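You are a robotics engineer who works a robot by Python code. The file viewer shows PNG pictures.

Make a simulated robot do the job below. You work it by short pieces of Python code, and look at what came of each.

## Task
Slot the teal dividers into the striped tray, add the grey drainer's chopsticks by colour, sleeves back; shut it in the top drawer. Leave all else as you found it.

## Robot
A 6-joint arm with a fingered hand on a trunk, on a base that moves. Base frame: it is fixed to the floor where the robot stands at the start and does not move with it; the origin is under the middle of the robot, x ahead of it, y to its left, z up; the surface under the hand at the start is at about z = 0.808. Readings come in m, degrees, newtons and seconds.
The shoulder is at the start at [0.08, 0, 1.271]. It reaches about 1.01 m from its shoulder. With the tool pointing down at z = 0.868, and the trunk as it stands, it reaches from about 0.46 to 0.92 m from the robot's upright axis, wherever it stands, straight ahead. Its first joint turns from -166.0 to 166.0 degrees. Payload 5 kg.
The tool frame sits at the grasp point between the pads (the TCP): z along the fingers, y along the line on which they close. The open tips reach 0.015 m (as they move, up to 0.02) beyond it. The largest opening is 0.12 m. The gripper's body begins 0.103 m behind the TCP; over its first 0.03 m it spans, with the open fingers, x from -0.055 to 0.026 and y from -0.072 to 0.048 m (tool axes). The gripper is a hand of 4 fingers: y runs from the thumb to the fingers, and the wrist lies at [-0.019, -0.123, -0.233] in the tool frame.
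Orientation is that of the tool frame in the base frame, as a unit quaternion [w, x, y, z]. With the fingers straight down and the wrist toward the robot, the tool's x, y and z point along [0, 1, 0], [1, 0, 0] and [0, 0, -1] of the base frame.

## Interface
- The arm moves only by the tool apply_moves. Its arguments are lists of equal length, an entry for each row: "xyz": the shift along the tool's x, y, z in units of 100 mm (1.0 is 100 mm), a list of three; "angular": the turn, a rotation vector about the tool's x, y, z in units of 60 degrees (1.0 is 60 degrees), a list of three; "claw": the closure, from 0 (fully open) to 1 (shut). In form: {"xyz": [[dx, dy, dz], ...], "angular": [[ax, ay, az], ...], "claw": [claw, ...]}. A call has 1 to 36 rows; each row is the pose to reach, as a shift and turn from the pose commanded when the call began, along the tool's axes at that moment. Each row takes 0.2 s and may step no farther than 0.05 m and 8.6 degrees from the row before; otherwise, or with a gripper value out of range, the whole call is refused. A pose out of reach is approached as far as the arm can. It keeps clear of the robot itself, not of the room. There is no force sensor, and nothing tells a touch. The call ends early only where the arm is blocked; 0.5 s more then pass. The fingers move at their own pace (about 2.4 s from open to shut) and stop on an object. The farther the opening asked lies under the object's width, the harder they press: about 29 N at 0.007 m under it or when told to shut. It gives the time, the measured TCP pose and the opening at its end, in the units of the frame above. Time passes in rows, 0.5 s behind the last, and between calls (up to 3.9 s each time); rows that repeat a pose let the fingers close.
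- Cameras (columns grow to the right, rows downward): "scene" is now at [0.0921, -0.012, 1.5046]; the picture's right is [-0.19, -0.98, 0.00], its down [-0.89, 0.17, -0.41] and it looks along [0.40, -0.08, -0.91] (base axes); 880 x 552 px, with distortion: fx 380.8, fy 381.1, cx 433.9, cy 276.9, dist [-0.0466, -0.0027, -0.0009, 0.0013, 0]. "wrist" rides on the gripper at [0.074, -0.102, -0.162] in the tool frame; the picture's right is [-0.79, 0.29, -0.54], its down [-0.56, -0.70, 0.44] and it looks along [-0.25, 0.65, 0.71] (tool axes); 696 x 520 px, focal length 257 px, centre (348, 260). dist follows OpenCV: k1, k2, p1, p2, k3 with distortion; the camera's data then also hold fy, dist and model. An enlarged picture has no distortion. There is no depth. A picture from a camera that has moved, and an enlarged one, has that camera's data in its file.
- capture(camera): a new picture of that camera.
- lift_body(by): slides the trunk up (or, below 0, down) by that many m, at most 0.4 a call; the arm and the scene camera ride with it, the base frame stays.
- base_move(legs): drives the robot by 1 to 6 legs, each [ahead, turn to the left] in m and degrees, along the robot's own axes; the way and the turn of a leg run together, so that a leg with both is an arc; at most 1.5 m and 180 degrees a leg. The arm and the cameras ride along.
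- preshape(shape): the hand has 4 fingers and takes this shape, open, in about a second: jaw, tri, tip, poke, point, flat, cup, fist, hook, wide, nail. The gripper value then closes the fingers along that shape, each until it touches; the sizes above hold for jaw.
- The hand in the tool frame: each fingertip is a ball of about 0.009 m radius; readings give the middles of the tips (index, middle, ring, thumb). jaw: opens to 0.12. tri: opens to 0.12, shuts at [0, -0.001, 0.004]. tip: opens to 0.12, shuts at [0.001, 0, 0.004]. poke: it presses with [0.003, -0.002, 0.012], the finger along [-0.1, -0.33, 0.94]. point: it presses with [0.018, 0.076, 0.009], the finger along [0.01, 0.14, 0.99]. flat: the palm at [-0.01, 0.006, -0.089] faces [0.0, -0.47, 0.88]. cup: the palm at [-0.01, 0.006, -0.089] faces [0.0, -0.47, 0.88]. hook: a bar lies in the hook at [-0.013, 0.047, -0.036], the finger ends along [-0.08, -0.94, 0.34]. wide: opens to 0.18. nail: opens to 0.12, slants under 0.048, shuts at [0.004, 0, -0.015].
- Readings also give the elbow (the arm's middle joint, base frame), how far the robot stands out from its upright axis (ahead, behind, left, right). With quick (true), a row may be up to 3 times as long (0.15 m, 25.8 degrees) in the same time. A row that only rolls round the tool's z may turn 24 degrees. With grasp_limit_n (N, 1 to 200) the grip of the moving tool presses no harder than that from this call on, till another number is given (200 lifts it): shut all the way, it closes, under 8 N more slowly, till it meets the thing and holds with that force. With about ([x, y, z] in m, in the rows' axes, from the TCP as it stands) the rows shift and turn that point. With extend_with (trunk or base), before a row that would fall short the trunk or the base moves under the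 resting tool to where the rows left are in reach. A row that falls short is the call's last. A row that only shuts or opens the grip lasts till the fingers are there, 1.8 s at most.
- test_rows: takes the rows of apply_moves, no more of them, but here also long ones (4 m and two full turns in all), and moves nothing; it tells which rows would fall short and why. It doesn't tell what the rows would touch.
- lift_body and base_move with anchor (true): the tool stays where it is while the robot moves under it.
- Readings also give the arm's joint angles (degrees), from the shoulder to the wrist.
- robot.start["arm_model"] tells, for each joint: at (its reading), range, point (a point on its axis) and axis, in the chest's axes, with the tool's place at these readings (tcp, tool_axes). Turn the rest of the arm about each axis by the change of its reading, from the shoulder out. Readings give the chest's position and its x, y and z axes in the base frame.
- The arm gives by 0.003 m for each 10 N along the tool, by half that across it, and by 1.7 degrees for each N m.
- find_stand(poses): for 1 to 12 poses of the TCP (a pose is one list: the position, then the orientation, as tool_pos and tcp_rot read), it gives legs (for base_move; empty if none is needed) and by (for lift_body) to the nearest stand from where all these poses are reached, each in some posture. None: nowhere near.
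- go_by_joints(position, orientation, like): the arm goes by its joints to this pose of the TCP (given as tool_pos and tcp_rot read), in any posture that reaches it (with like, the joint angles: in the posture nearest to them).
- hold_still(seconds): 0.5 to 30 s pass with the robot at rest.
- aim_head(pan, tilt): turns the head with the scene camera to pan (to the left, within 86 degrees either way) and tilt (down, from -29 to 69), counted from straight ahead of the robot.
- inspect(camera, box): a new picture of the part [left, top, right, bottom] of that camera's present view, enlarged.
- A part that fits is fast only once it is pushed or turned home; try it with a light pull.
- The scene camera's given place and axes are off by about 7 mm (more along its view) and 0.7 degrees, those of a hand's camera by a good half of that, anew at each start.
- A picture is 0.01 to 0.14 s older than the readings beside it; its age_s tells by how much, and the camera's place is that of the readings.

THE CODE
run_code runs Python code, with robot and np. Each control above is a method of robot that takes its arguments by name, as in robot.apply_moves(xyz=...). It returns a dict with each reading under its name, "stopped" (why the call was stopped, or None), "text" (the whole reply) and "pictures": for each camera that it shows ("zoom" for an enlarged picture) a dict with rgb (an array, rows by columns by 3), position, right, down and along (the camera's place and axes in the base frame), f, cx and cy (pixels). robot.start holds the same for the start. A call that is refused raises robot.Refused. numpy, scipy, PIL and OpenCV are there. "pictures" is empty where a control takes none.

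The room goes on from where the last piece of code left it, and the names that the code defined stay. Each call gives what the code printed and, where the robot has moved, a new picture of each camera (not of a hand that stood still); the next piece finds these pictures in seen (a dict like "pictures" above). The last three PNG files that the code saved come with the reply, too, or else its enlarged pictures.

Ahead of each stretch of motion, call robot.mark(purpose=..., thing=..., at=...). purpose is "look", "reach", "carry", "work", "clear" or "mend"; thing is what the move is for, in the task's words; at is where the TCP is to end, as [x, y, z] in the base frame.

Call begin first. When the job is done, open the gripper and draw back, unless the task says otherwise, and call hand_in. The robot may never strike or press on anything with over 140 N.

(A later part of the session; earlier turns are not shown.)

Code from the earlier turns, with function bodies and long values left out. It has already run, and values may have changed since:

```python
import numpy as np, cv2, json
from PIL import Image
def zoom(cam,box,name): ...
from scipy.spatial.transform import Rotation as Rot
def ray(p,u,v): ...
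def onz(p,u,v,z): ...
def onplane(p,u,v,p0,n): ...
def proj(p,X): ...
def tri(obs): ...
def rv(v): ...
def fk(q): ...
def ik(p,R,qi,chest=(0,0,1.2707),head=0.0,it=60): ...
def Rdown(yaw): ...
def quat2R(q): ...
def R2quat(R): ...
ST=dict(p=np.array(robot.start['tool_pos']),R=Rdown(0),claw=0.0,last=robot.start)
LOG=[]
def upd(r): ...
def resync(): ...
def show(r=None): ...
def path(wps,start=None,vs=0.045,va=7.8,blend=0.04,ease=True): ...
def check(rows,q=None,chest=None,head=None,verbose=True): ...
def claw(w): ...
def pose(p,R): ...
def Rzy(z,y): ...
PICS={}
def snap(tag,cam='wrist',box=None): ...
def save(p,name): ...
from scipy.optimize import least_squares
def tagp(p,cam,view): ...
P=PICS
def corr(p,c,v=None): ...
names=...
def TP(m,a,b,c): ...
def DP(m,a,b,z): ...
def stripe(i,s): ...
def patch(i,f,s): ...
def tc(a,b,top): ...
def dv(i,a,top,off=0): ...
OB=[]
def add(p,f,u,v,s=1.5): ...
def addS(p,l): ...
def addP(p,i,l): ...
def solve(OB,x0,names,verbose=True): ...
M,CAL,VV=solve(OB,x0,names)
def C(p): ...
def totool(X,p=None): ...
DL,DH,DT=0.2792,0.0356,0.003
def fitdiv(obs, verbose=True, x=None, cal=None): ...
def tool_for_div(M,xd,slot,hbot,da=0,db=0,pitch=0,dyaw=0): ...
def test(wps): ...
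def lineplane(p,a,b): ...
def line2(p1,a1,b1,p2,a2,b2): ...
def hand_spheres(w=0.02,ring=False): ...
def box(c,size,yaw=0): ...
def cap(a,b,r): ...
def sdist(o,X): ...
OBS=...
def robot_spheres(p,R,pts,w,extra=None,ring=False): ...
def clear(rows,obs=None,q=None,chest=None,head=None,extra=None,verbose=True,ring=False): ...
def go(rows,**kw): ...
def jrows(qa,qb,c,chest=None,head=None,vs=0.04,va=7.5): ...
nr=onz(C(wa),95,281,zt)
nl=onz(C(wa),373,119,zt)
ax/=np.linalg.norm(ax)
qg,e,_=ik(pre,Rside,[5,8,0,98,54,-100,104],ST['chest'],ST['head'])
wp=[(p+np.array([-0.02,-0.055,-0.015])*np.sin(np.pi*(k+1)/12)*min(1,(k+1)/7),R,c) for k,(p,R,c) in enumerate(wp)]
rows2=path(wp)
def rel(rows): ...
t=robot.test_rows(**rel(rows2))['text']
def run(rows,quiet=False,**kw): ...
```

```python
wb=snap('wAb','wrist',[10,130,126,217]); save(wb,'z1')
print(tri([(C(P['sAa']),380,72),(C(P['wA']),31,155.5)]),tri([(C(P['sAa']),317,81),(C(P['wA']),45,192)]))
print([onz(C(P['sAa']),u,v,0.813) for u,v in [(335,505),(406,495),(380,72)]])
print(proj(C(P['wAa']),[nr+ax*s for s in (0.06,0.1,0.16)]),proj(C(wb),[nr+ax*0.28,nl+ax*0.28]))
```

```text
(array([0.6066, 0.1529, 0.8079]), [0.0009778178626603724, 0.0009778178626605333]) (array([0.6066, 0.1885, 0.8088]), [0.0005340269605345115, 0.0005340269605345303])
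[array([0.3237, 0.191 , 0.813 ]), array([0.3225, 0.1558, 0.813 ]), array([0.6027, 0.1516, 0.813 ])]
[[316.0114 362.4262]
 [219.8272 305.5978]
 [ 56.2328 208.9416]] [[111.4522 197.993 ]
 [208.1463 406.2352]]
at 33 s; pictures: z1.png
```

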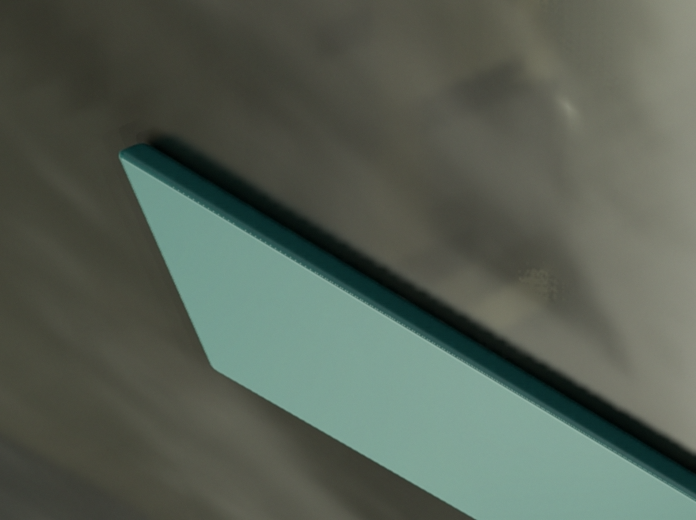

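```python
for k,p in PICS.items(): p['view']=k[:2]
def EP(a,b,top=1):
    def f(m):
        cs,sn=np.cos(m['eyaw']),np.sin(m['eyaw']); A=a*m['dL']/2;B=b*(m['dtop']-m['dbot'])/2
        return np.array([m['ex']+cs*A-sn*B,m['ey']+sn*A+cs*B,m['z0']+0.003*top])
    return f
n0=len(OB)
add(P['w8a'],EP(-1,-1),94,281,2); add(P['w8a'],EP(-1,1),373,119,2)
add(P['wAb'],EP(1,-1),118,154,2); add(P['wAb'],EP(1,1),213,369,2)
for (a,b),(u,v) in {(1,1):(317,81),(1,-1):(380,72),(-1,1):(335,505),(-1,-1):(406,494)}.items(): add(P['sAa'],EP(a,b),u,v,1.5)
add(P['w9a'],EP(-1,1),561,100,1.5); add(P['w9a'],EP(-1,-1),534,176,1.5)
add(P['w9'],EP(1,-1),424.5,447,1); add(P['w9'],EP(1,1),425.5,422,1)
add(P['w3a'],dv(0,-1,1),483,312,2); add(P['w3a'],dv(1,-1,1),323,441,2); add(P['w3a'],dv(0,-1,0,-0.0015),467,445,2); add(P['w3b'],dv(0,1,1),333,198,2); add(P['w3b'],dv(1,1,1),333,354,2)
add(P['w4a'],dv(1,-1,1),155,437,2); add(P['w4b'],dv(1,1,1),294,510,3)
# tray in the hover view
addP(P['w5b'],4,[(254,98),(287,119),(252,172),(286,193)]); addP(P['w5b'],5,[(251,215),(286,236),(249,301),(285,322)])
add(P['w5b'],tc(1,-1,1),279,513,3); add(P['w5a'],tc(-1,-1,1),90,462,3); add(P['w5d'],tc(-1,-1,1),541,249,2.5); add(P['w5d'],tc(-1,-1,0),546,340,2.5)
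add(P['s5a'],tc(-1,1,1),112,477,2); add(P['s5a'],tc(-1,-1,1),625,409,2)
def tipobs(p,tip,u,v,s):
    X=p['tR']@np.array(tip)+p['tp']; add(p,lambda m,X=X:X,u,v,s)
tipobs(P['w3c'],[0.0113,0.0133,0.0049],282,255,4); tipobs(P['w3c'],[-0.0121,0.0132,0.0045],420,333,5)
tipobs(P['w6c'],[0.0115,0.0121,0.0055],320,249,4); tipobs(P['w6c'],[-0.0108,0.0174,0.0055],436,291,4)
tipobs(P['s3c'],[0.0113,0.0133,0.0049],367,275,4); tipobs(P['s3c'],[0,-0.0141,0.0039],508,212,4)
tipobs(P['sAa'],[-0.011,0.0201,0.0062],471,433,2); tipobs(P['sAa'],[0.0001,-0.021,0.0042],446,371,2.5)
x1=dict(M); x1.update(ex=0.462,ey=0.172,eyaw=-0.013); names1=names+['ex','ey','eyaw']
M,CAL,VV=solve(OB,x1,names1)
```

```text
{'tx': (0.6393, 0.6), 'ty': (0.4235, 0.5), 'tyaw': (-0.0465, 2.0), 'z0': (0.8085, 0.5), 'tL': (0.2885, 0.6), 'tW': (0.1588, 0.5), 'tH': (0.0314, 0.4), 'tF': (0.0038, 0.4), 'pitch': (0.022, 0.1), 'sw': (0.0157, 0.2), 'sx': (0.0451, 0.2), 'pw': (0.014, 0.1), 'px0': (0.136, 0.4), 'px1': (0.1439, 0.4), 'pz': (0.0319, 0.5), 'dx': (0.7959, 0.5), 'dy': (-0.0117, 0.5), 'dyaw': (-0.0511, 1.7), 'dL': (0.2803, 0.8), 'dtop': (0.8516, 0.7), 'dbot': (0.8162, 0.7), 'dp': (0.0259, 0.1), 'ex': (0.4619, 0.5), 'ey': (0.1709, 0.6), 'eyaw': (-0.0154, 2.9)}
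{'wrist': array([-0.0009, -0.0029,  0.0052,  0.0045,  0.0085,  0.0017]), 'scene': array([-0.0005, -0.0048,  0.002 ,  0.0015,  0.0002,  0.0011])} [0.0005 0.0005 0.0007 0.0016 0.0016 0.0015 0.0018 0.002  0.0018 0.0021 0.0021 0.0019]
s0 [ 0.  -0.1  0.1  0.1 -0.4 -0.1]
s2 [ 0.1  0.  -0.  -0.3 -0.4  0.3]
s3 [-0.  -0.  -0.  -0.1  0.2 -0. ]
s5 [ 0.   0.   0.   0.  -0.3 -0.1]
sA [-0.1  0.  -0.   0.2  0.9 -0.2]
w0 [-0.1  0.4 -0.6 -0.4  0.5  1.2]
w1 [-0.   0.1  0.4  0.2 -0.8  0.6]
w2 [-0.5  0.3  0.9  1.1  0.5 -0.7]
w3 [-0.2  0.6  0.2  0.8  0.2  0.9]
w4 [ 0.9  0.2 -0.6  0.  -0.6 -1. ]
w5 [-0.2  0.1  0.1  0.7  0.5 -0.3]
w6 [ 0.3 -0.   0.1  0.  -0.5 -0.3]
w8 [-0.   0.   0.2  0.2  0.2 -0.2]
w9 [ 0.3 -0.5 -0.1 -1.   0.4 -1.3]
wA [-0.2  0.4  0.5  1.2 -0.5  0.9]
rms px 1.253299542778005 worst [(np.int64(182), array([-0.1, -7.2])), (np.int64(145), array([ 2.8, -7.2])), (np.int64(146), array([ 3. , -5.6])), (np.int64(189), array([4.6, 0.8])), (np.int64(112), array([4.5, 0.6])), (np.int64(184), array([4.4, 0.8]))]
at 33 s; pictures: none, as the robot has not moved
```

```python
nr=EP(-1,-1)(M); ax=np.array([np.cos(M['eyaw']),np.sin(M['eyaw']),0]); lf=np.array([-ax[1],ax[0],0]); Rside=Rzy(lf,(0,0,-1))
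sp=nr+ax*0.054+lf*0.0048; sp[2]=0.8104; print(sp)
rows=path([(sp,Rside,None)],vs=0.015); rows=[(p,R,claw(0.012)) for p,R,c in rows]
go(rows,grasp_limit_n=6)
run([(sp,Rside,1.0)]); print(ST['last']['fingertips'])
save(snap('wBa','wrist',[290,250,406,337]),'z1'); save(snap('sBa','scene',[275,190,355,250]),'z2')
```

```text
[0.3756 0.1593 0.8104]
n 5 ikerr 0.0 limit margin 6.5 qend [   9.   14.    0.   90.   55. -105.   97.] maxstep 1.6 {'counter': (0.0151, 0, 26), 'plate': (0.0029, 4, 18)}
t 34.1 pos [0.3767, 0.1594, 0.8095] dpos mm [ 1.1  0.1 -0.9] drot [-0.   -0.08  0.15] w 0.0114 q [8.8, 14.3, 0.0, 90.1, 54.8, -105.0, 96.8] chest [-0.1977, 0.0014, 1.27] stop None
t 35.4 pos [0.3768, 0.1592, 0.8095] dpos mm [ 1.2 -0.1 -0.9] drot [0.   0.   0.24] w 0.0 q [8.8, 14.3, 0.0, 90.1, 54.9, -105.0, 96.8] chest [-0.1977, 0.0014, 1.27] stop None
[[0.0118, 0.0077, 0.0048], [-0.0104, 0.0094, 0.0047], [-0.0333, -0.0079, -0.0708], [0.0001, -0.0094, 0.004]]
at 35 s; pictures: scene, wrist, z1.png, z2.png
```

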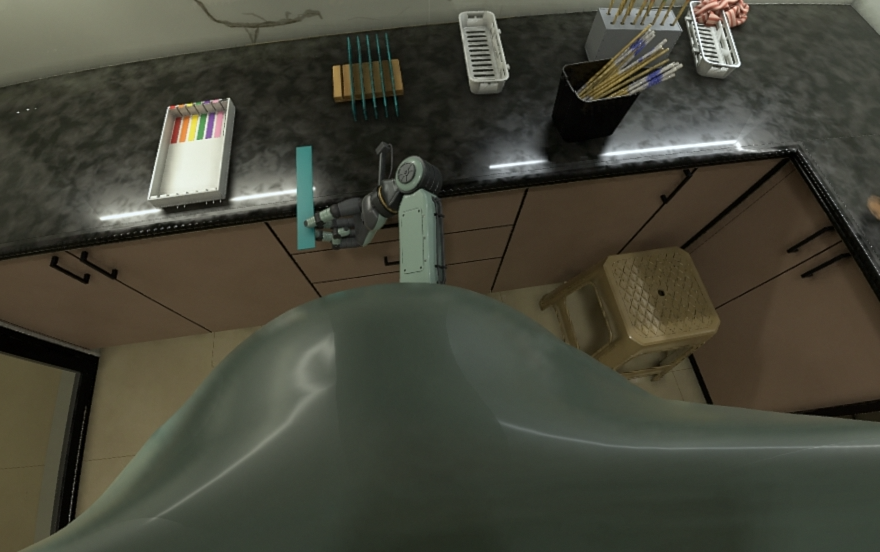

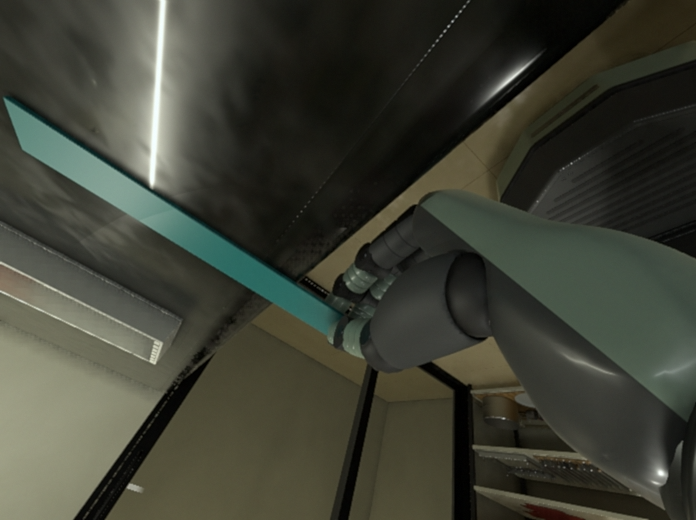

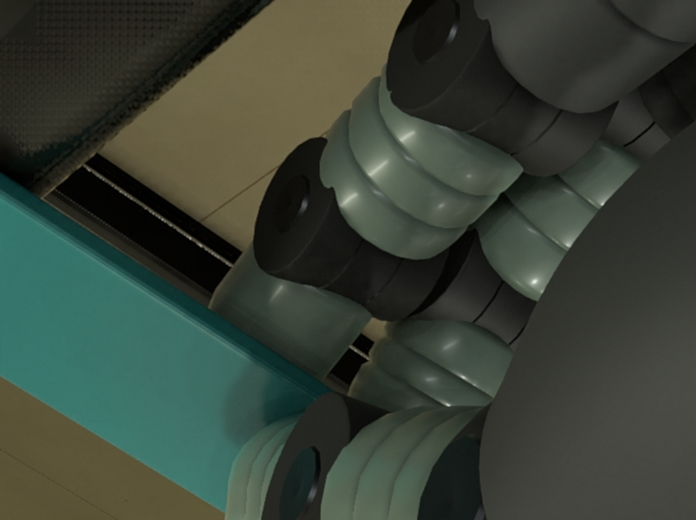

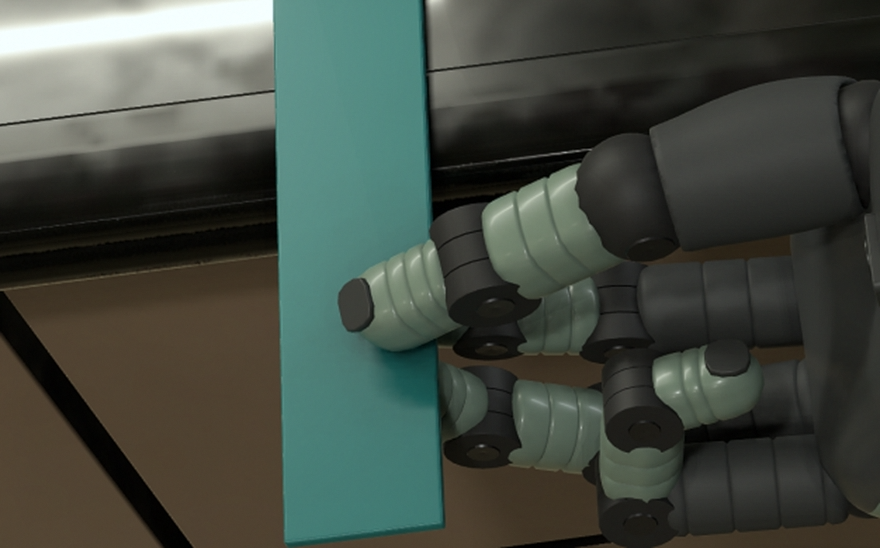

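```python
robot.mark(purpose='carry',thing='teal divider',at=[0.725,0.364,0.845])
rows=path([(sp+[0.004,0.005,0.02],Rside,1.0,0.008),(sp+[0.02,0.03,0.045],Rside,1.0,0.015)])
go(rows); print(ST['last']['fingertips'])
save(snap('wCa','wrist',[290,250,406,337]),'z1'); save(snap('sCa','scene',[250,120,400,260]),'z2')
```

```text
n 8 ikerr 0.0 limit margin 8.9 qend [   5.   18.    0.   93.   56. -106.  104.] maxstep 1.5 {'counter': (0.0051, 7, 6), 'plate': (-0.0108, 3, 2)}
t 37.5 pos [0.3956, 0.1896, 0.8561] dpos mm [0.  0.3 0.7] drot [-0.08  0.    0.07] w 0.0 q [4.9, 17.8, 0.0, 92.8, 55.6, -105.5, 104.3] chest [-0.1977, 0.0014, 1.27] stop None
[[0.0118, 0.0077, 0.0048], [-0.0104, 0.0094, 0.0047], [-0.0324, -0.0048, -0.0785], [0.0001, -0.0094, 0.004]]
at 38 s; pictures: scene, wrist, z1.png, z2.png
```

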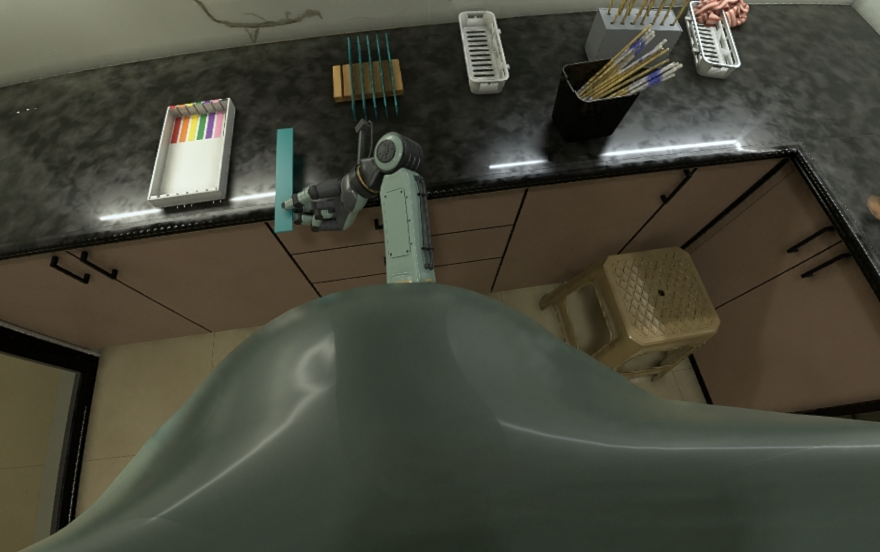

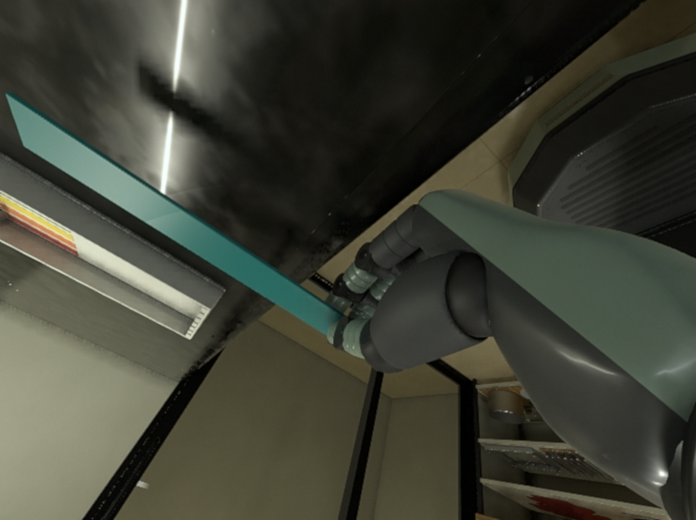

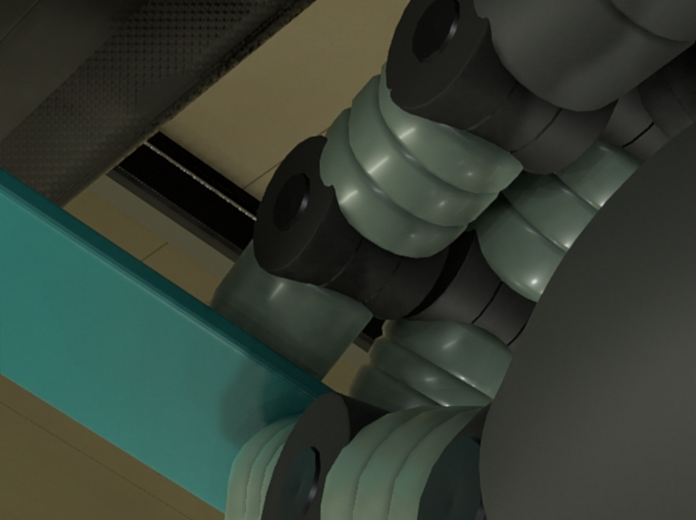

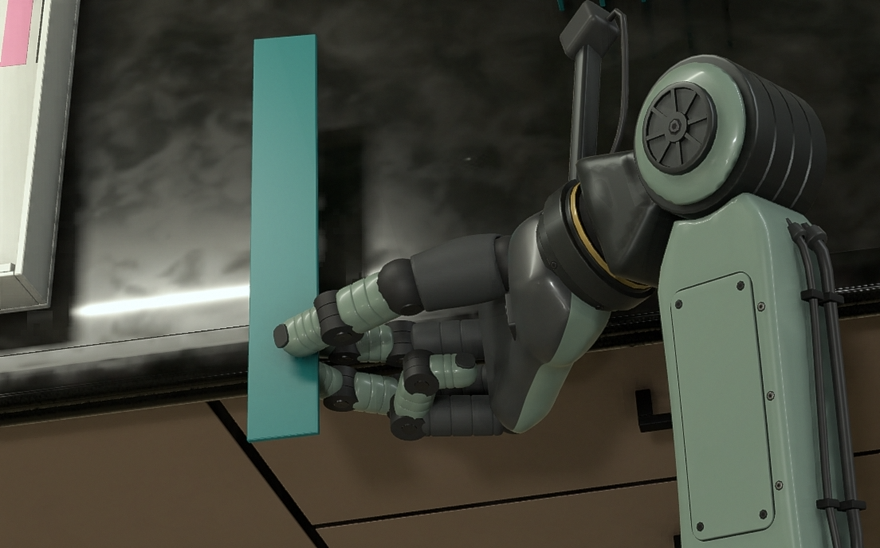

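```python
OBS.pop('plate',None)
wa=snap('wCb','wrist',[0,80,116,167]); save(wa,'z1')
go(path([(ST['p']+[0.01,0.01,0.055],Rside,1.0)],vs=0.025))
r=robot.base_move(legs=[[0.258,0]]); upd(r); resync(); show(); print(r['fingertips'])
save(snap('wDa','wrist',[0,80,116,167]),'z2'); save(snap('sDa','scene',[220,60,380,220]),'z3')
```

```text
n 5 ikerr 0.0 limit margin 6.0 qend [   4.   21.    0.   97.   57. -109.  112.] maxstep 2.6 {'counter': (0.0074, 0, 6)}
t 39.0 pos [0.406, 0.1969, 0.9096] dpos mm [ 0.4 -2.4 -0.8] drot [ 0.32 -0.    0.07] w 0.0 q [3.9, 21.3, 0.0, 96.9, 57.6, -108.7, 111.6] chest [-0.1977, 0.0014, 1.27] stop None
t 41.2 pos [0.6648, 0.1977, 0.9085] dpos mm [0. 0. 0.] drot [0. 0. 0.] w 0.0 q [3.9, 21.3, 0.0, 96.8, 57.6, -108.7, 111.6] chest [0.0608, 0.0001, 1.2706] stop None
[[0.0118, 0.0077, 0.0048], [-0.0104, 0.0094, 0.0047], [-0.0324, -0.0048, -0.0785], [0.0001, -0.0094, 0.004]]
at 41 s; pictures: scene, wrist, z1.png, z2.png, z3.png
```

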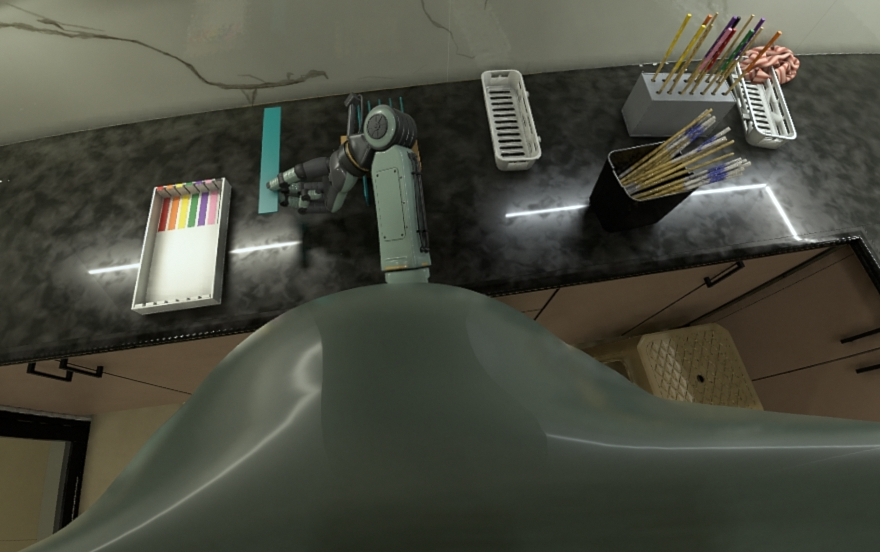

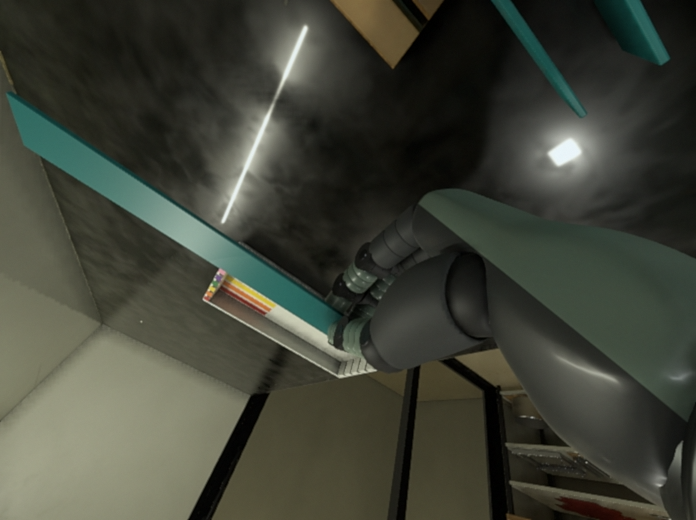

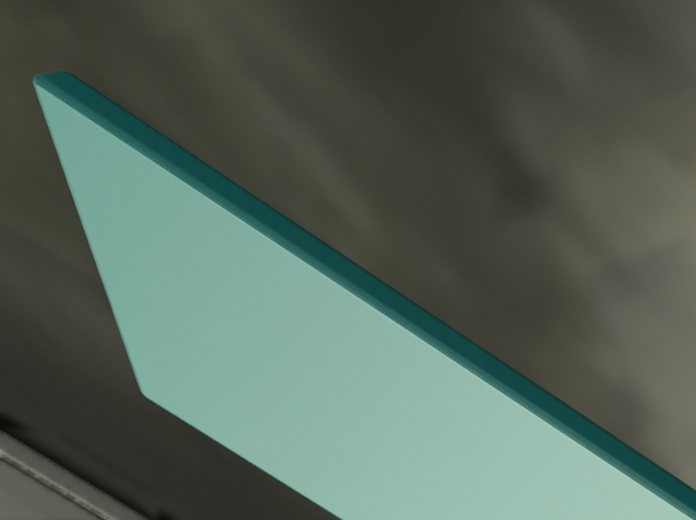

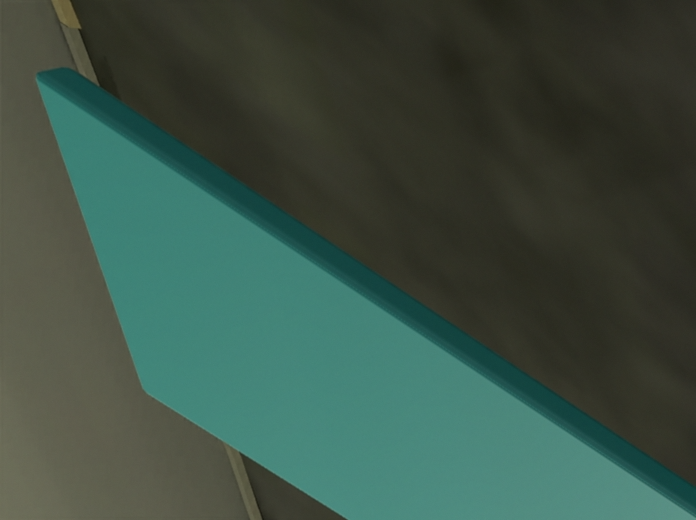

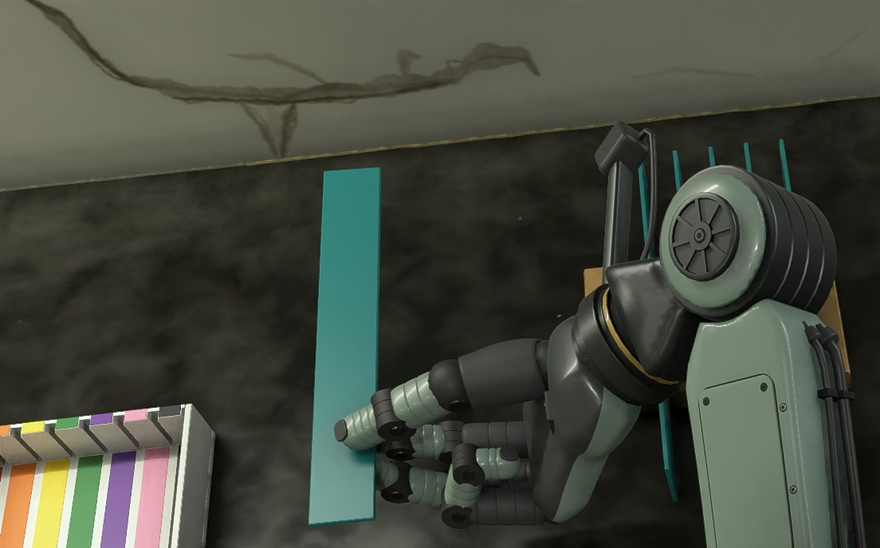

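```python
DL,DH=0.2803,0.0355
xd=fitdiv([(P['wDa'],(1,-1,0),36,76),(P['wDa'],(1,-1,1),144,392),(P['sDa'],(1,-1,0),380,167),(P['sDa'],(1,-1,1),324,171),(P['sDa'],(-1,-1,0),374,517),(P['sDa'],(-1,-1,1),309,523)])
def div_spheres(xd):
    return np.array([list(xd[:3]+rv(xd[3:])@np.array([a,0,c]))+[0.002] for a in np.linspace(-0.14,0.14,15) for c in (0.002,DH-0.002)])
OBS['tray']=box((M['tx'],M['ty'],0.8243),(0.29,0.16,0.032),np.degrees(M['tyaw']))
p,R=tool_for_div(M,xd,5,M['pz']+0.012); print(p)
qe,e,_=ik(p+[0,-0.01,0.02],R,[-20,40,0,75,36,-100,-55],ST['chest'],ST['head']); print(qe,e)
wp=jrows(ST['q'],qe,1.0)+[(p,R,1.0,0.015)]
rows=path(wp,va=6.5)
e,b,qs=clear(rows,extra=div_spheres(xd))
print(np.array([np.r_[r[0],r[0]+r[1]@(xd[:3]+[0.14,0,0])] for r in rows[::3]]))
```

```text
div in tool mm [86.7  0.8 -4.4] deg [2.94 1.11 0.77] res [-0.1 -0.5  0.2  0.5 -0.2  0.3 -0.2  0.2 -0.3 -0.  -0.4  0.1  0.1]
[0.7235 0.3652 0.8851]
[-20.4496  44.66     0.      73.0012  36.3735 -97.3542 -56.6567] 6.105120593397428e-09
n 32 ikerr 0.0 limit margin 6.6 qend [-21.  44.   0.  71.  36. -94. -58.] maxstep 6.0 {'counter': (0.0348, 19, 37), 'tray': (0.0121, 31, 37), 'stand': (0.0381, 0, 25)}
[[0.6649 0.1998 0.9091 0.8916 0.1957 0.9137]
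 [0.6659 0.2197 0.9142 0.8822 0.2578 0.9704]
 [0.6658 0.2397 0.9161 0.8483 0.3226 1.0221]
 [0.6656 0.2576 0.9153 0.7944 0.378  1.0578]
 [0.6666 0.2735 0.9123 0.7277 0.4193 1.0747]
 [0.67   0.2876 0.9081 0.6568 0.4436 1.0722]
 [0.6766 0.301  0.9039 0.5905 0.4496 1.0518]
 [0.6866 0.3144 0.9009 0.537  0.4388 1.0173]
 [0.6999 0.3291 0.9003 0.503  0.4142 0.9738]
 [0.7155 0.3461 0.9029 0.4927 0.381  0.9272]
 [0.7235 0.3634 0.8887 0.4969 0.3715 0.8887]]
at 41 s; pictures: none, as the robot has not moved
```

```python
t=robot.test_rows(**rel(rows))['text']; print(t); assert t.startswith('every row')
run(rows); print(ST['last']['fingertips'])
save(snap('wEa','wrist',[0,80,140,185]),'z1'); save(snap('wEb','wrist',[300,290,440,395]),'z2'); save(snap('sEa','scene',[150,250,240,320]),'z3'); snap('sEb','scene',[170,160,250,220]); snap('wE')
```

```text
every row is in reach
fingertips at the last pose, as now bent (base frame): [[0.71, 0.374, 0.881], [0.733, 0.373, 0.881], [0.753, 0.356, 0.964], [0.722, 0.356, 0.881]]
t 47.9 pos [0.7206, 0.3652, 0.8851] dpos mm [-2.9  0.  -0. ] drot [-0.28  0.03 -0.05] w 0.0 q [-21.5, 44.1, 0.0, 70.8, 35.6, -94.6, -57.5] chest [0.0605, 0.0002, 1.2711] stop None
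[[0.0119, 0.0065, 0.0052], [-0.0104, 0.0094, 0.0047], [-0.0324, -0.0048, -0.0785], [0.0001, -0.0094, 0.004]]
at 48 s; pictures: scene, wrist, z1.png, z2.png, z3.png
```

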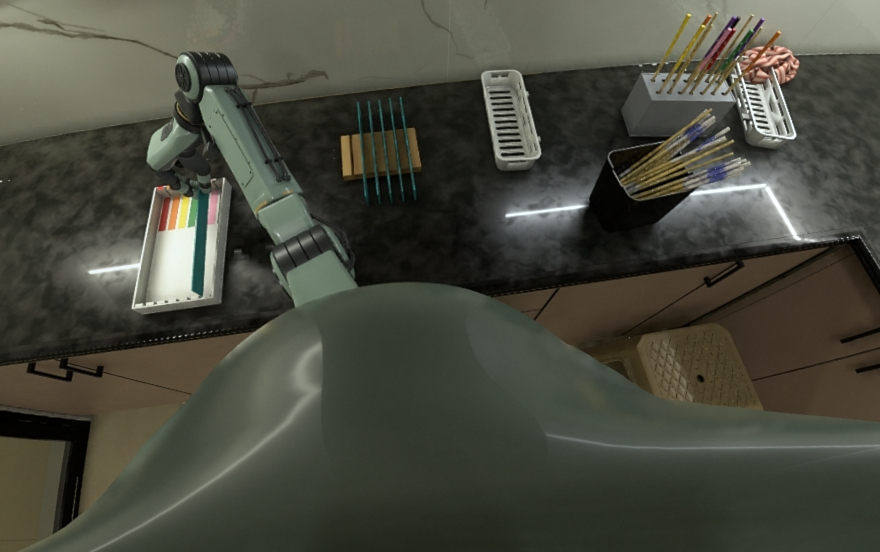

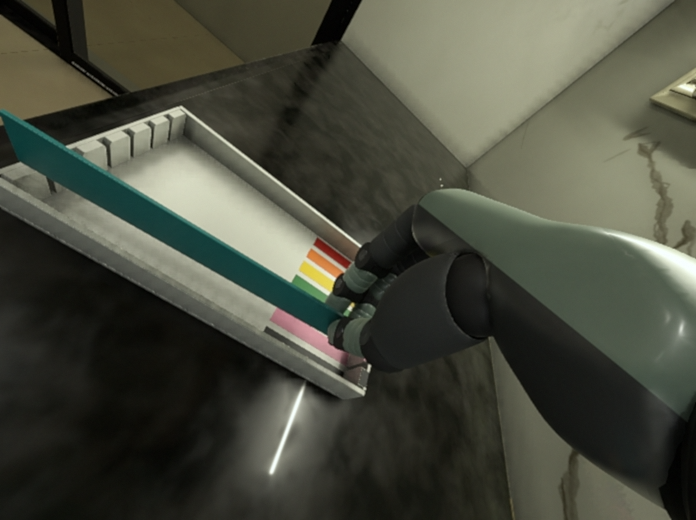

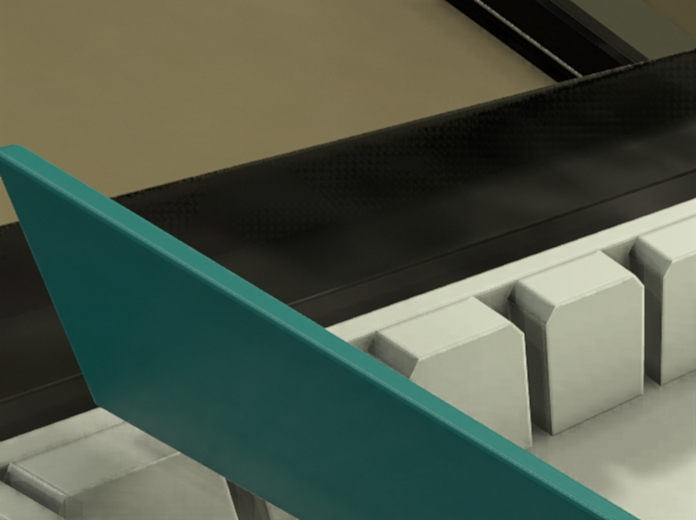

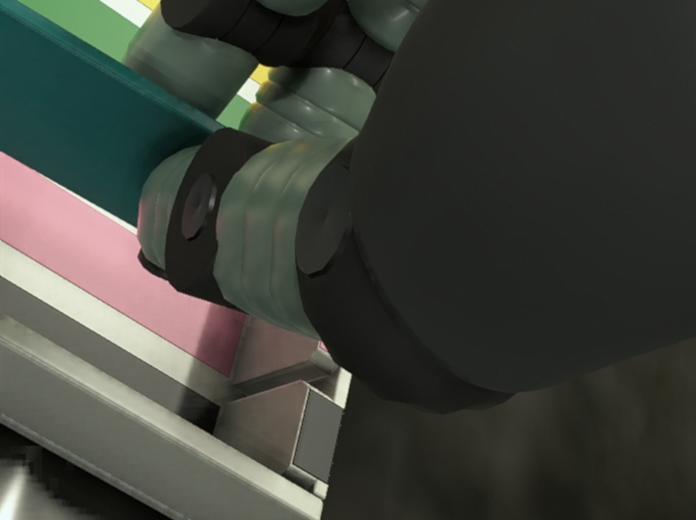

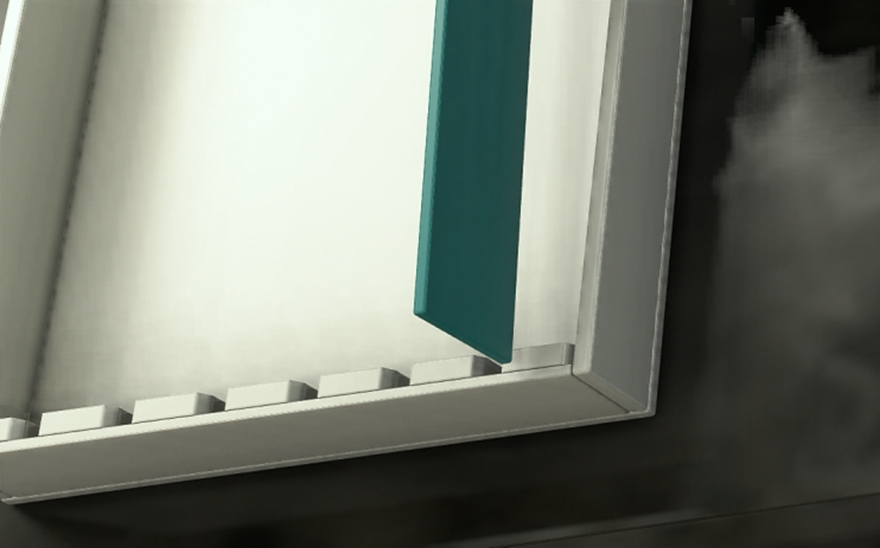

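```python
from scipy.ndimage import map_coordinates, gaussian_filter
TD=dict(L=0.2885,W=0.1588,H=0.0314,F=0.0038,pitch=0.022,sw=0.0157,sx=0.0451,pw=0.014,px0=0.136,px1=0.1439,pz=0.0319,wall=0.003,z0=0.8085)
def T6(x): return np.array(x[:3]),rv(x[3:6])
def tray_segs():
    S=[];L,W,H,F=TD['L']/2,TD['W']/2,TD['H'],TD['F']; bv=0.0002
    for s in (1,-1):
        S.append(('wo',(-L+.003,s*(W-bv),H-bv),(L-.003,s*(W-bv),H-bv)))
        S.append(('eo',(s*(L-bv),-W+.004,H-bv),(s*(L-bv),W-.004,H-bv)))
        S.append(('wb',(-L+.003,s*(W-bv),bv),(L-.003,s*(W-bv),bv)))
        S.append(('eb',(s*(L-bv),-W+.004,bv),(s*(L-bv),W-.004,bv)))
    for i in range(7):
        b=(3-i)*TD['pitch']
        S.append(('st',(TD['sx'],b-0.006,F),(TD['sx'],b+0.006,F)))
        S.append(('pa',(TD['px0'],b-0.005,TD['pz']),(TD['px0'],b+0.005,TD['pz'])))
        for s in (1,-1):
            S.append(('st',(TD['sx']+0.003,b+s*TD['sw']/2,F),(0.125,b+s*TD['sw']/2,F)))
            S.append(('pa',(TD['px0']+0.001,b+s*TD['pw']/2,TD['pz']),(TD['px1']-0.001,b+s*TD['pw']/2,TD['pz'])))
    return S
def tray_boxes():
    L,W,H=TD['L']/2,TD['W']/2,TD['H']; B=[((0,0,TD['F']/2-0.0003),(L,W,TD['F']/2-0.0003))]
    for s in (1,-1):
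        B.append(((0,s*(W-0.0015),H/2),(L,0.0015,H/2))); B.append(((s*(L-0.004),0,H/2),(0.004,W,H/2)))
    return B
def trayT(t): return np.array([t[0],t[1],TD['z0']]),rv([0,0,t[2]])
def hitbox(o,X,c,h,R,pad):
    """does the segment X->o pass through the box"""
    a=(X-c)@R; d=(o-X)@R; h=np.array(h)+pad
    with np.errstate(divide='ignore',invalid='ignore'):
        t1=(-h-a)/d; t2=(h-a)/d
    lo=np.nanmax(np.minimum(t1,t2),1); hi=np.nanmin(np.maximum(t1,t2),1)
    return (hi>np.maximum(lo,0))&(lo<1)
def hitsph(o,X,Cs,rs,pad):
    d=o-X; n=np.linalg.norm(d,axis=1,keepdims=True); u=d/n; out=np.zeros(len(X),bool)
    for c,r in zip(Cs,rs):
        if np.linalg.norm(c-o)<r+pad+0.012: continue
        t=np.clip(((c-X)*u).sum(1),0,n[:,0]); out|=np.linalg.norm(X+u*t[:,None]-c,axis=1)<r+pad
    return out
def div_segs(cam_local):
    """silhouette edges of the divider (local a,b,c) as seen from cam_local"""
    h=np.array([DL/2,DT/2,DH/2]); c0=np.array([0,0,DH/2]); v=cam_local-c0; S=[]
    for ax_ in range(3):
        i,j=[k for k in range(3) if k!=ax_]
        for si in (1,-1):
            for sj in (1,-1):
                if (si*v[i]>h[i])!=(sj*v[j]>h[j]) and ax_!=1:
                    a=np.zeros(3);a[i]=si*(h[i]-0.0002);a[j]=sj*(h[j]-0.0002);b=a.copy();a[ax_]=-h[ax_]+0.0015;b[ax_]=h[ax_]-0.0015
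                    S.append(('dv',a+c0,b+c0))
    return S
def tealness(rgb):
    f=rgb.astype(float)+4; return np.clip((np.minimum(f[...,1],f[...,2]*1.15)-f[...,0])/(f[...,1]+6),0,0.6)/0.6
def prep(p):
    if '_g' not in p:
        p['_g']=gaussian_filter(p['rgb'].astype(float),(0.9,0.9,0)); p['_t']=gaussian_filter(tealness(p['rgb']),0.9)
def search(p,uv,nrm,rng,kind):
    prep(p); s=np.arange(-rng,rng+0.01,0.5); pts=uv[:,None,:]+s[None,:,None]*nrm[:,None,:]; co=[pts[...,1],pts[...,0]]
    t=map_coordinates(p['_t'],co,order=1,mode='nearest')
    I=np.stack([map_coordinates(p['_g'][...,c],co,order=1,mode='nearest') for c in range(3)],-1)
    g=np.linalg.norm(np.gradient(I,axis=1),axis=2)
    if kind=='dv':
        gt=np.abs(np.gradient(t,axis=1)); k0=gt.argmax(1); near=np.abs(np.arange(len(s))[None]-k0[:,None])<=5
        g2=g*near; k=np.where(g2.max(1)>3,g2.argmax(1),k0); ok=gt.max(1)>0.04
    else:
        k=g.argmax(1); ok=(g.max(1)>3.5)&(t.max(1)<0.55)
    ok&=(k>0)&(k<len(s)-1)
    return s[k],ok
def relfit(pics,t0,xd0=None,placed=(),rngs=(18,8,4),verbose=True,freetray=True):
    """tray pose t (x,y,yaw), held divider xd (tool frame) and per-camera view corrections from edges"""
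    cams=sorted({p['cam'] for p in pics}); tp,tR=pics[0]['tp'],pics[0]['tR']
    q,_,apts=ik(tp,tR,pics[0]['q'],pics[0]['chest'],ST['head']); Cs,rs,nh=robot_spheres(tp,tR,apts,max(ST['last']['gripper_width'],0.002))
    x=np.r_[t0,xd0 if xd0 is not None else np.zeros(6),np.zeros(6*len(cams))]; xi=x.copy()
    def cam_(p,x): i=cams.index(p['cam']); return corr(p,CAL[p['cam']],x[9+6*i:15+6*i])
    def world(kind,l,x):
        if kind=='dv': return tp+(x[3:6]+l@rv(x[6:9]).T)@tR.T
        c,R=trayT(x[:3]); return c+l@R.T
    for rng in rngs:
        D=[]
        for p in pics:
            c=cam_(p,x); o=c['position']; tc_,tR_=trayT(x[:3]); segs=tray_segs(); h,w=p['rgb'].shape[:2]
            Rd=tR@rv(x[6:9]); od=tp+tR@x[3:6]
            if xd0 is not None: segs=segs+div_segs(Rd.T@(o-od))
            for kind,a,b in segs:
                a=np.array(a,float);b=np.array(b,float); n=max(3,int(np.linalg.norm(b-a)/0.003)); l=a+(b-a)*np.linspace(0,1,n)[:,None]
                X=world(kind,l,x); uv=proj(c,X); tg=proj(c,world(kind,l+(b-a)*0.01,x))-uv; tg/=np.linalg.norm(tg,axis=1,keepdims=True); nr_=np.stack([-tg[:,1],tg[:,0]],1)
                ok=(uv[:,0]>4)&(uv[:,0]<w-4)&(uv[:,1]>4)&(uv[:,1]<h-4)&((X-o)@c['along']>0.03)
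                if not ok.any(): continue
                ok&=~hitsph(o,X,Cs,rs,0.003)
                Xo=X+(o-X)/np.linalg.norm(o-X,axis=1,keepdims=True)*0.001
                for bc,bh in tray_boxes(): ok&=~hitbox(o,Xo,tc_+tR_@np.array(bc),bh,tR_,-0.0002 if kind!='dv' else 0.001)
                if kind in('wo','eo'):  # only where it is a silhouette against the counter
                    ol=tR_.T@(o-tc_); j=1 if kind=='wo' else 0
                    if ol[j]*np.sign(a[j])>abs(a[j]): continue
                if kind!='dv' and xd0 is not None: ok&=~hitbox(o,X,od+Rd@[0,0,DH/2],(DL/2,DT/2,DH/2),Rd,0.002)
                for sl_ in placed:
                    hb=hitbox(o,X,tc_+tR_@np.array([0,(2.5-sl_)*TD['pitch'],TD['F']+DH/2]),(DL/2,DT/2,DH/2),tR_,0.0015)
                    if kind=='dv': hb|=hitbox(o,X+(X-o)*0.4,tc_+tR_@np.array([0,(2.5-sl_)*TD['pitch'],TD['F']+DH/2]),(DL/2,DT/2,DH/2),tR_,0.0015)
                    ok&=~hb
                if not ok.any(): continue
                ppm=c['f']/np.linalg.norm(X-o,axis=1).mean()/1000
                s,g=search(p,uv[ok],nr_[ok],max(3,rng*ppm/6),kind)
                if g.any(): D.append((p,kind,l[ok][g],(uv[ok]+s[:,None]*nr_[ok])[g],nr_[ok][g],max(0.5,0.2*ppm)))
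        def res(x):
            out=[];cc={id(p):cam_(p,x) for p in pics}
            for p,kind,l,uv,nr_,sg in D: out.append(((proj(cc[id(p)],world(kind,l,x))-uv)*nr_).sum(1)/sg/max(1,np.sqrt(len(l)/6)))
            pr=[x[9:]/np.tile(np.r_[[0.0007]*3,[0.0015]*3],len(cams)),(x[:3]-xi[:3])/(np.array([0.01,0.01,0.05]) if freetray else 1e-5),(x[3:9]-xi[3:9])/np.array([0.005,0.0012,0.005,0.1,0.05,0.05])]
            return np.concatenate(out+pr)
        s=least_squares(res,x,x_scale=1e-3,loss='soft_l1',f_scale=1.0); x=s.x
    out=dict(t=x[:3],xd=x[3:9],D=D,cams={id(p):cam_(p,x) for p in pics},x=x,tp=tp,tR=tR,world=world)
    if verbose:
        cnt={}
        for p,kind,l,uv,nr_,sg in D:
            e=((proj(out['cams'][id(p)],world(kind,l,x))-uv)*nr_).sum(1)/sg; cnt.setdefault((p['cam'],kind),[]).extend(e)
        print({k:(len(v),round(float(np.median(np.abs(v))),2)) for k,v in cnt.items()})
        print('tray',x[:2],np.degrees(x[2]).round(2),'views',(x[9:]*1e3).round(1))
        if xd0 is not None:
            print('xd',(x[3:6]*1e3).round(1),np.degrees(x[6:9]).round(2)); c,R=trayT(x[:3])
            for nm,l in dict(nearB=(DL/2,0,DH),farB=(-DL/2,0,DH),nearT=(DL/2,0,0),farT=(-DL/2,0,0)).items(): print(' ',nm,(R.T@(world('dv',np.array(l),x)-c)*1e3).round(1),end='')
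            print()
    return out
def overlay(F,p,name):
    im=p['rgb'].copy()
    for pp,kind,l,uv,nr_,sg in F['D']:
        if pp is p:
            for a,b in zip(proj(F['cams'][id(p)],F['world'](kind,l,F['x'])),uv):
                cv2.circle(im,(int(round(a[0])),int(round(a[1]))),2,(255,0,255),-1); cv2.circle(im,(int(round(b[0])),int(round(b[1]))),1,(255,255,0),-1)
    Image.fromarray(im).save(name+'.png')
snap('wEc','wrist',[110,90,250,195]); snap('wEd','wrist',[220,220,360,325]); snap('wEe','wrist',[0,150,140,255]); snap('sEc','scene',[125,190,245,320])
xd1=fitdiv([(P['wEa'],(1,-1,0),-2,158),(P['wEa'],(1,-1,1),96,404),(P['sEa'],(1,1,0),414,313),(P['sEa'],(1,-1,1),511,364),(P['wEb'],(-0.30,-1,1),0,150)][:4])
T=np.array([M['tx'],M['ty'],M['tyaw']])
pics=[P[k] for k in ('wEa','wEb','wEc','wEd','wEe','sEa','sEb','sEc')]
F=relfit(pics,T,xd1,rngs=(24,12,6,4))
overlay(F,P['wEa'],'z1'); overlay(F,P['wEd'],'z2'); overlay(F,P['sEc'],'z3')
```

```text
div in tool mm [86.3  0.6  4.1] deg [ 2.25  1.38 -2.58] res [ 0.1 -0.2  0.1 -0.1  0.6 -0.2  0.8  0.4  0. ]
{('wrist', 'eo'): (50, 0.53), ('wrist', 'dv'): (151, 0.21), ('wrist', 'wb'): (30, 1.12), ('wrist', 'st'): (143, 0.64), ('wrist', 'pa'): (5, 1.3), ('wrist', 'wo'): (42, 1.92), ('scene', 'wo'): (92, 1.99), ('scene', 'wb'): (139, 0.97), ('scene', 'eb'): (100, 0.04), ('scene', 'dv'): (267, 0.06), ('scene', 'eo'): (3, 1.64), ('scene', 'st'): (399, 1.01), ('scene', 'pa'): (5, 2.8)}
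tray [0.6385 0.4236] -2.56 views [-0.9  0.  -3.8  2.1 -2.  -0.4  1.1  0.4  0.3  2.9 -0.5  1.9]
xd [87.1 -1.9 -1.1] [ 3.11 -0.8  -1.04]
  nearB [-141.2  -61.7   35.8]  farB [138.8 -53.8  45.1]  nearT [-142.4  -61.5   71.2]  farT [137.6 -53.6  80.6]
at 48 s; pictures: z1.png, z2.png, z3.png
```

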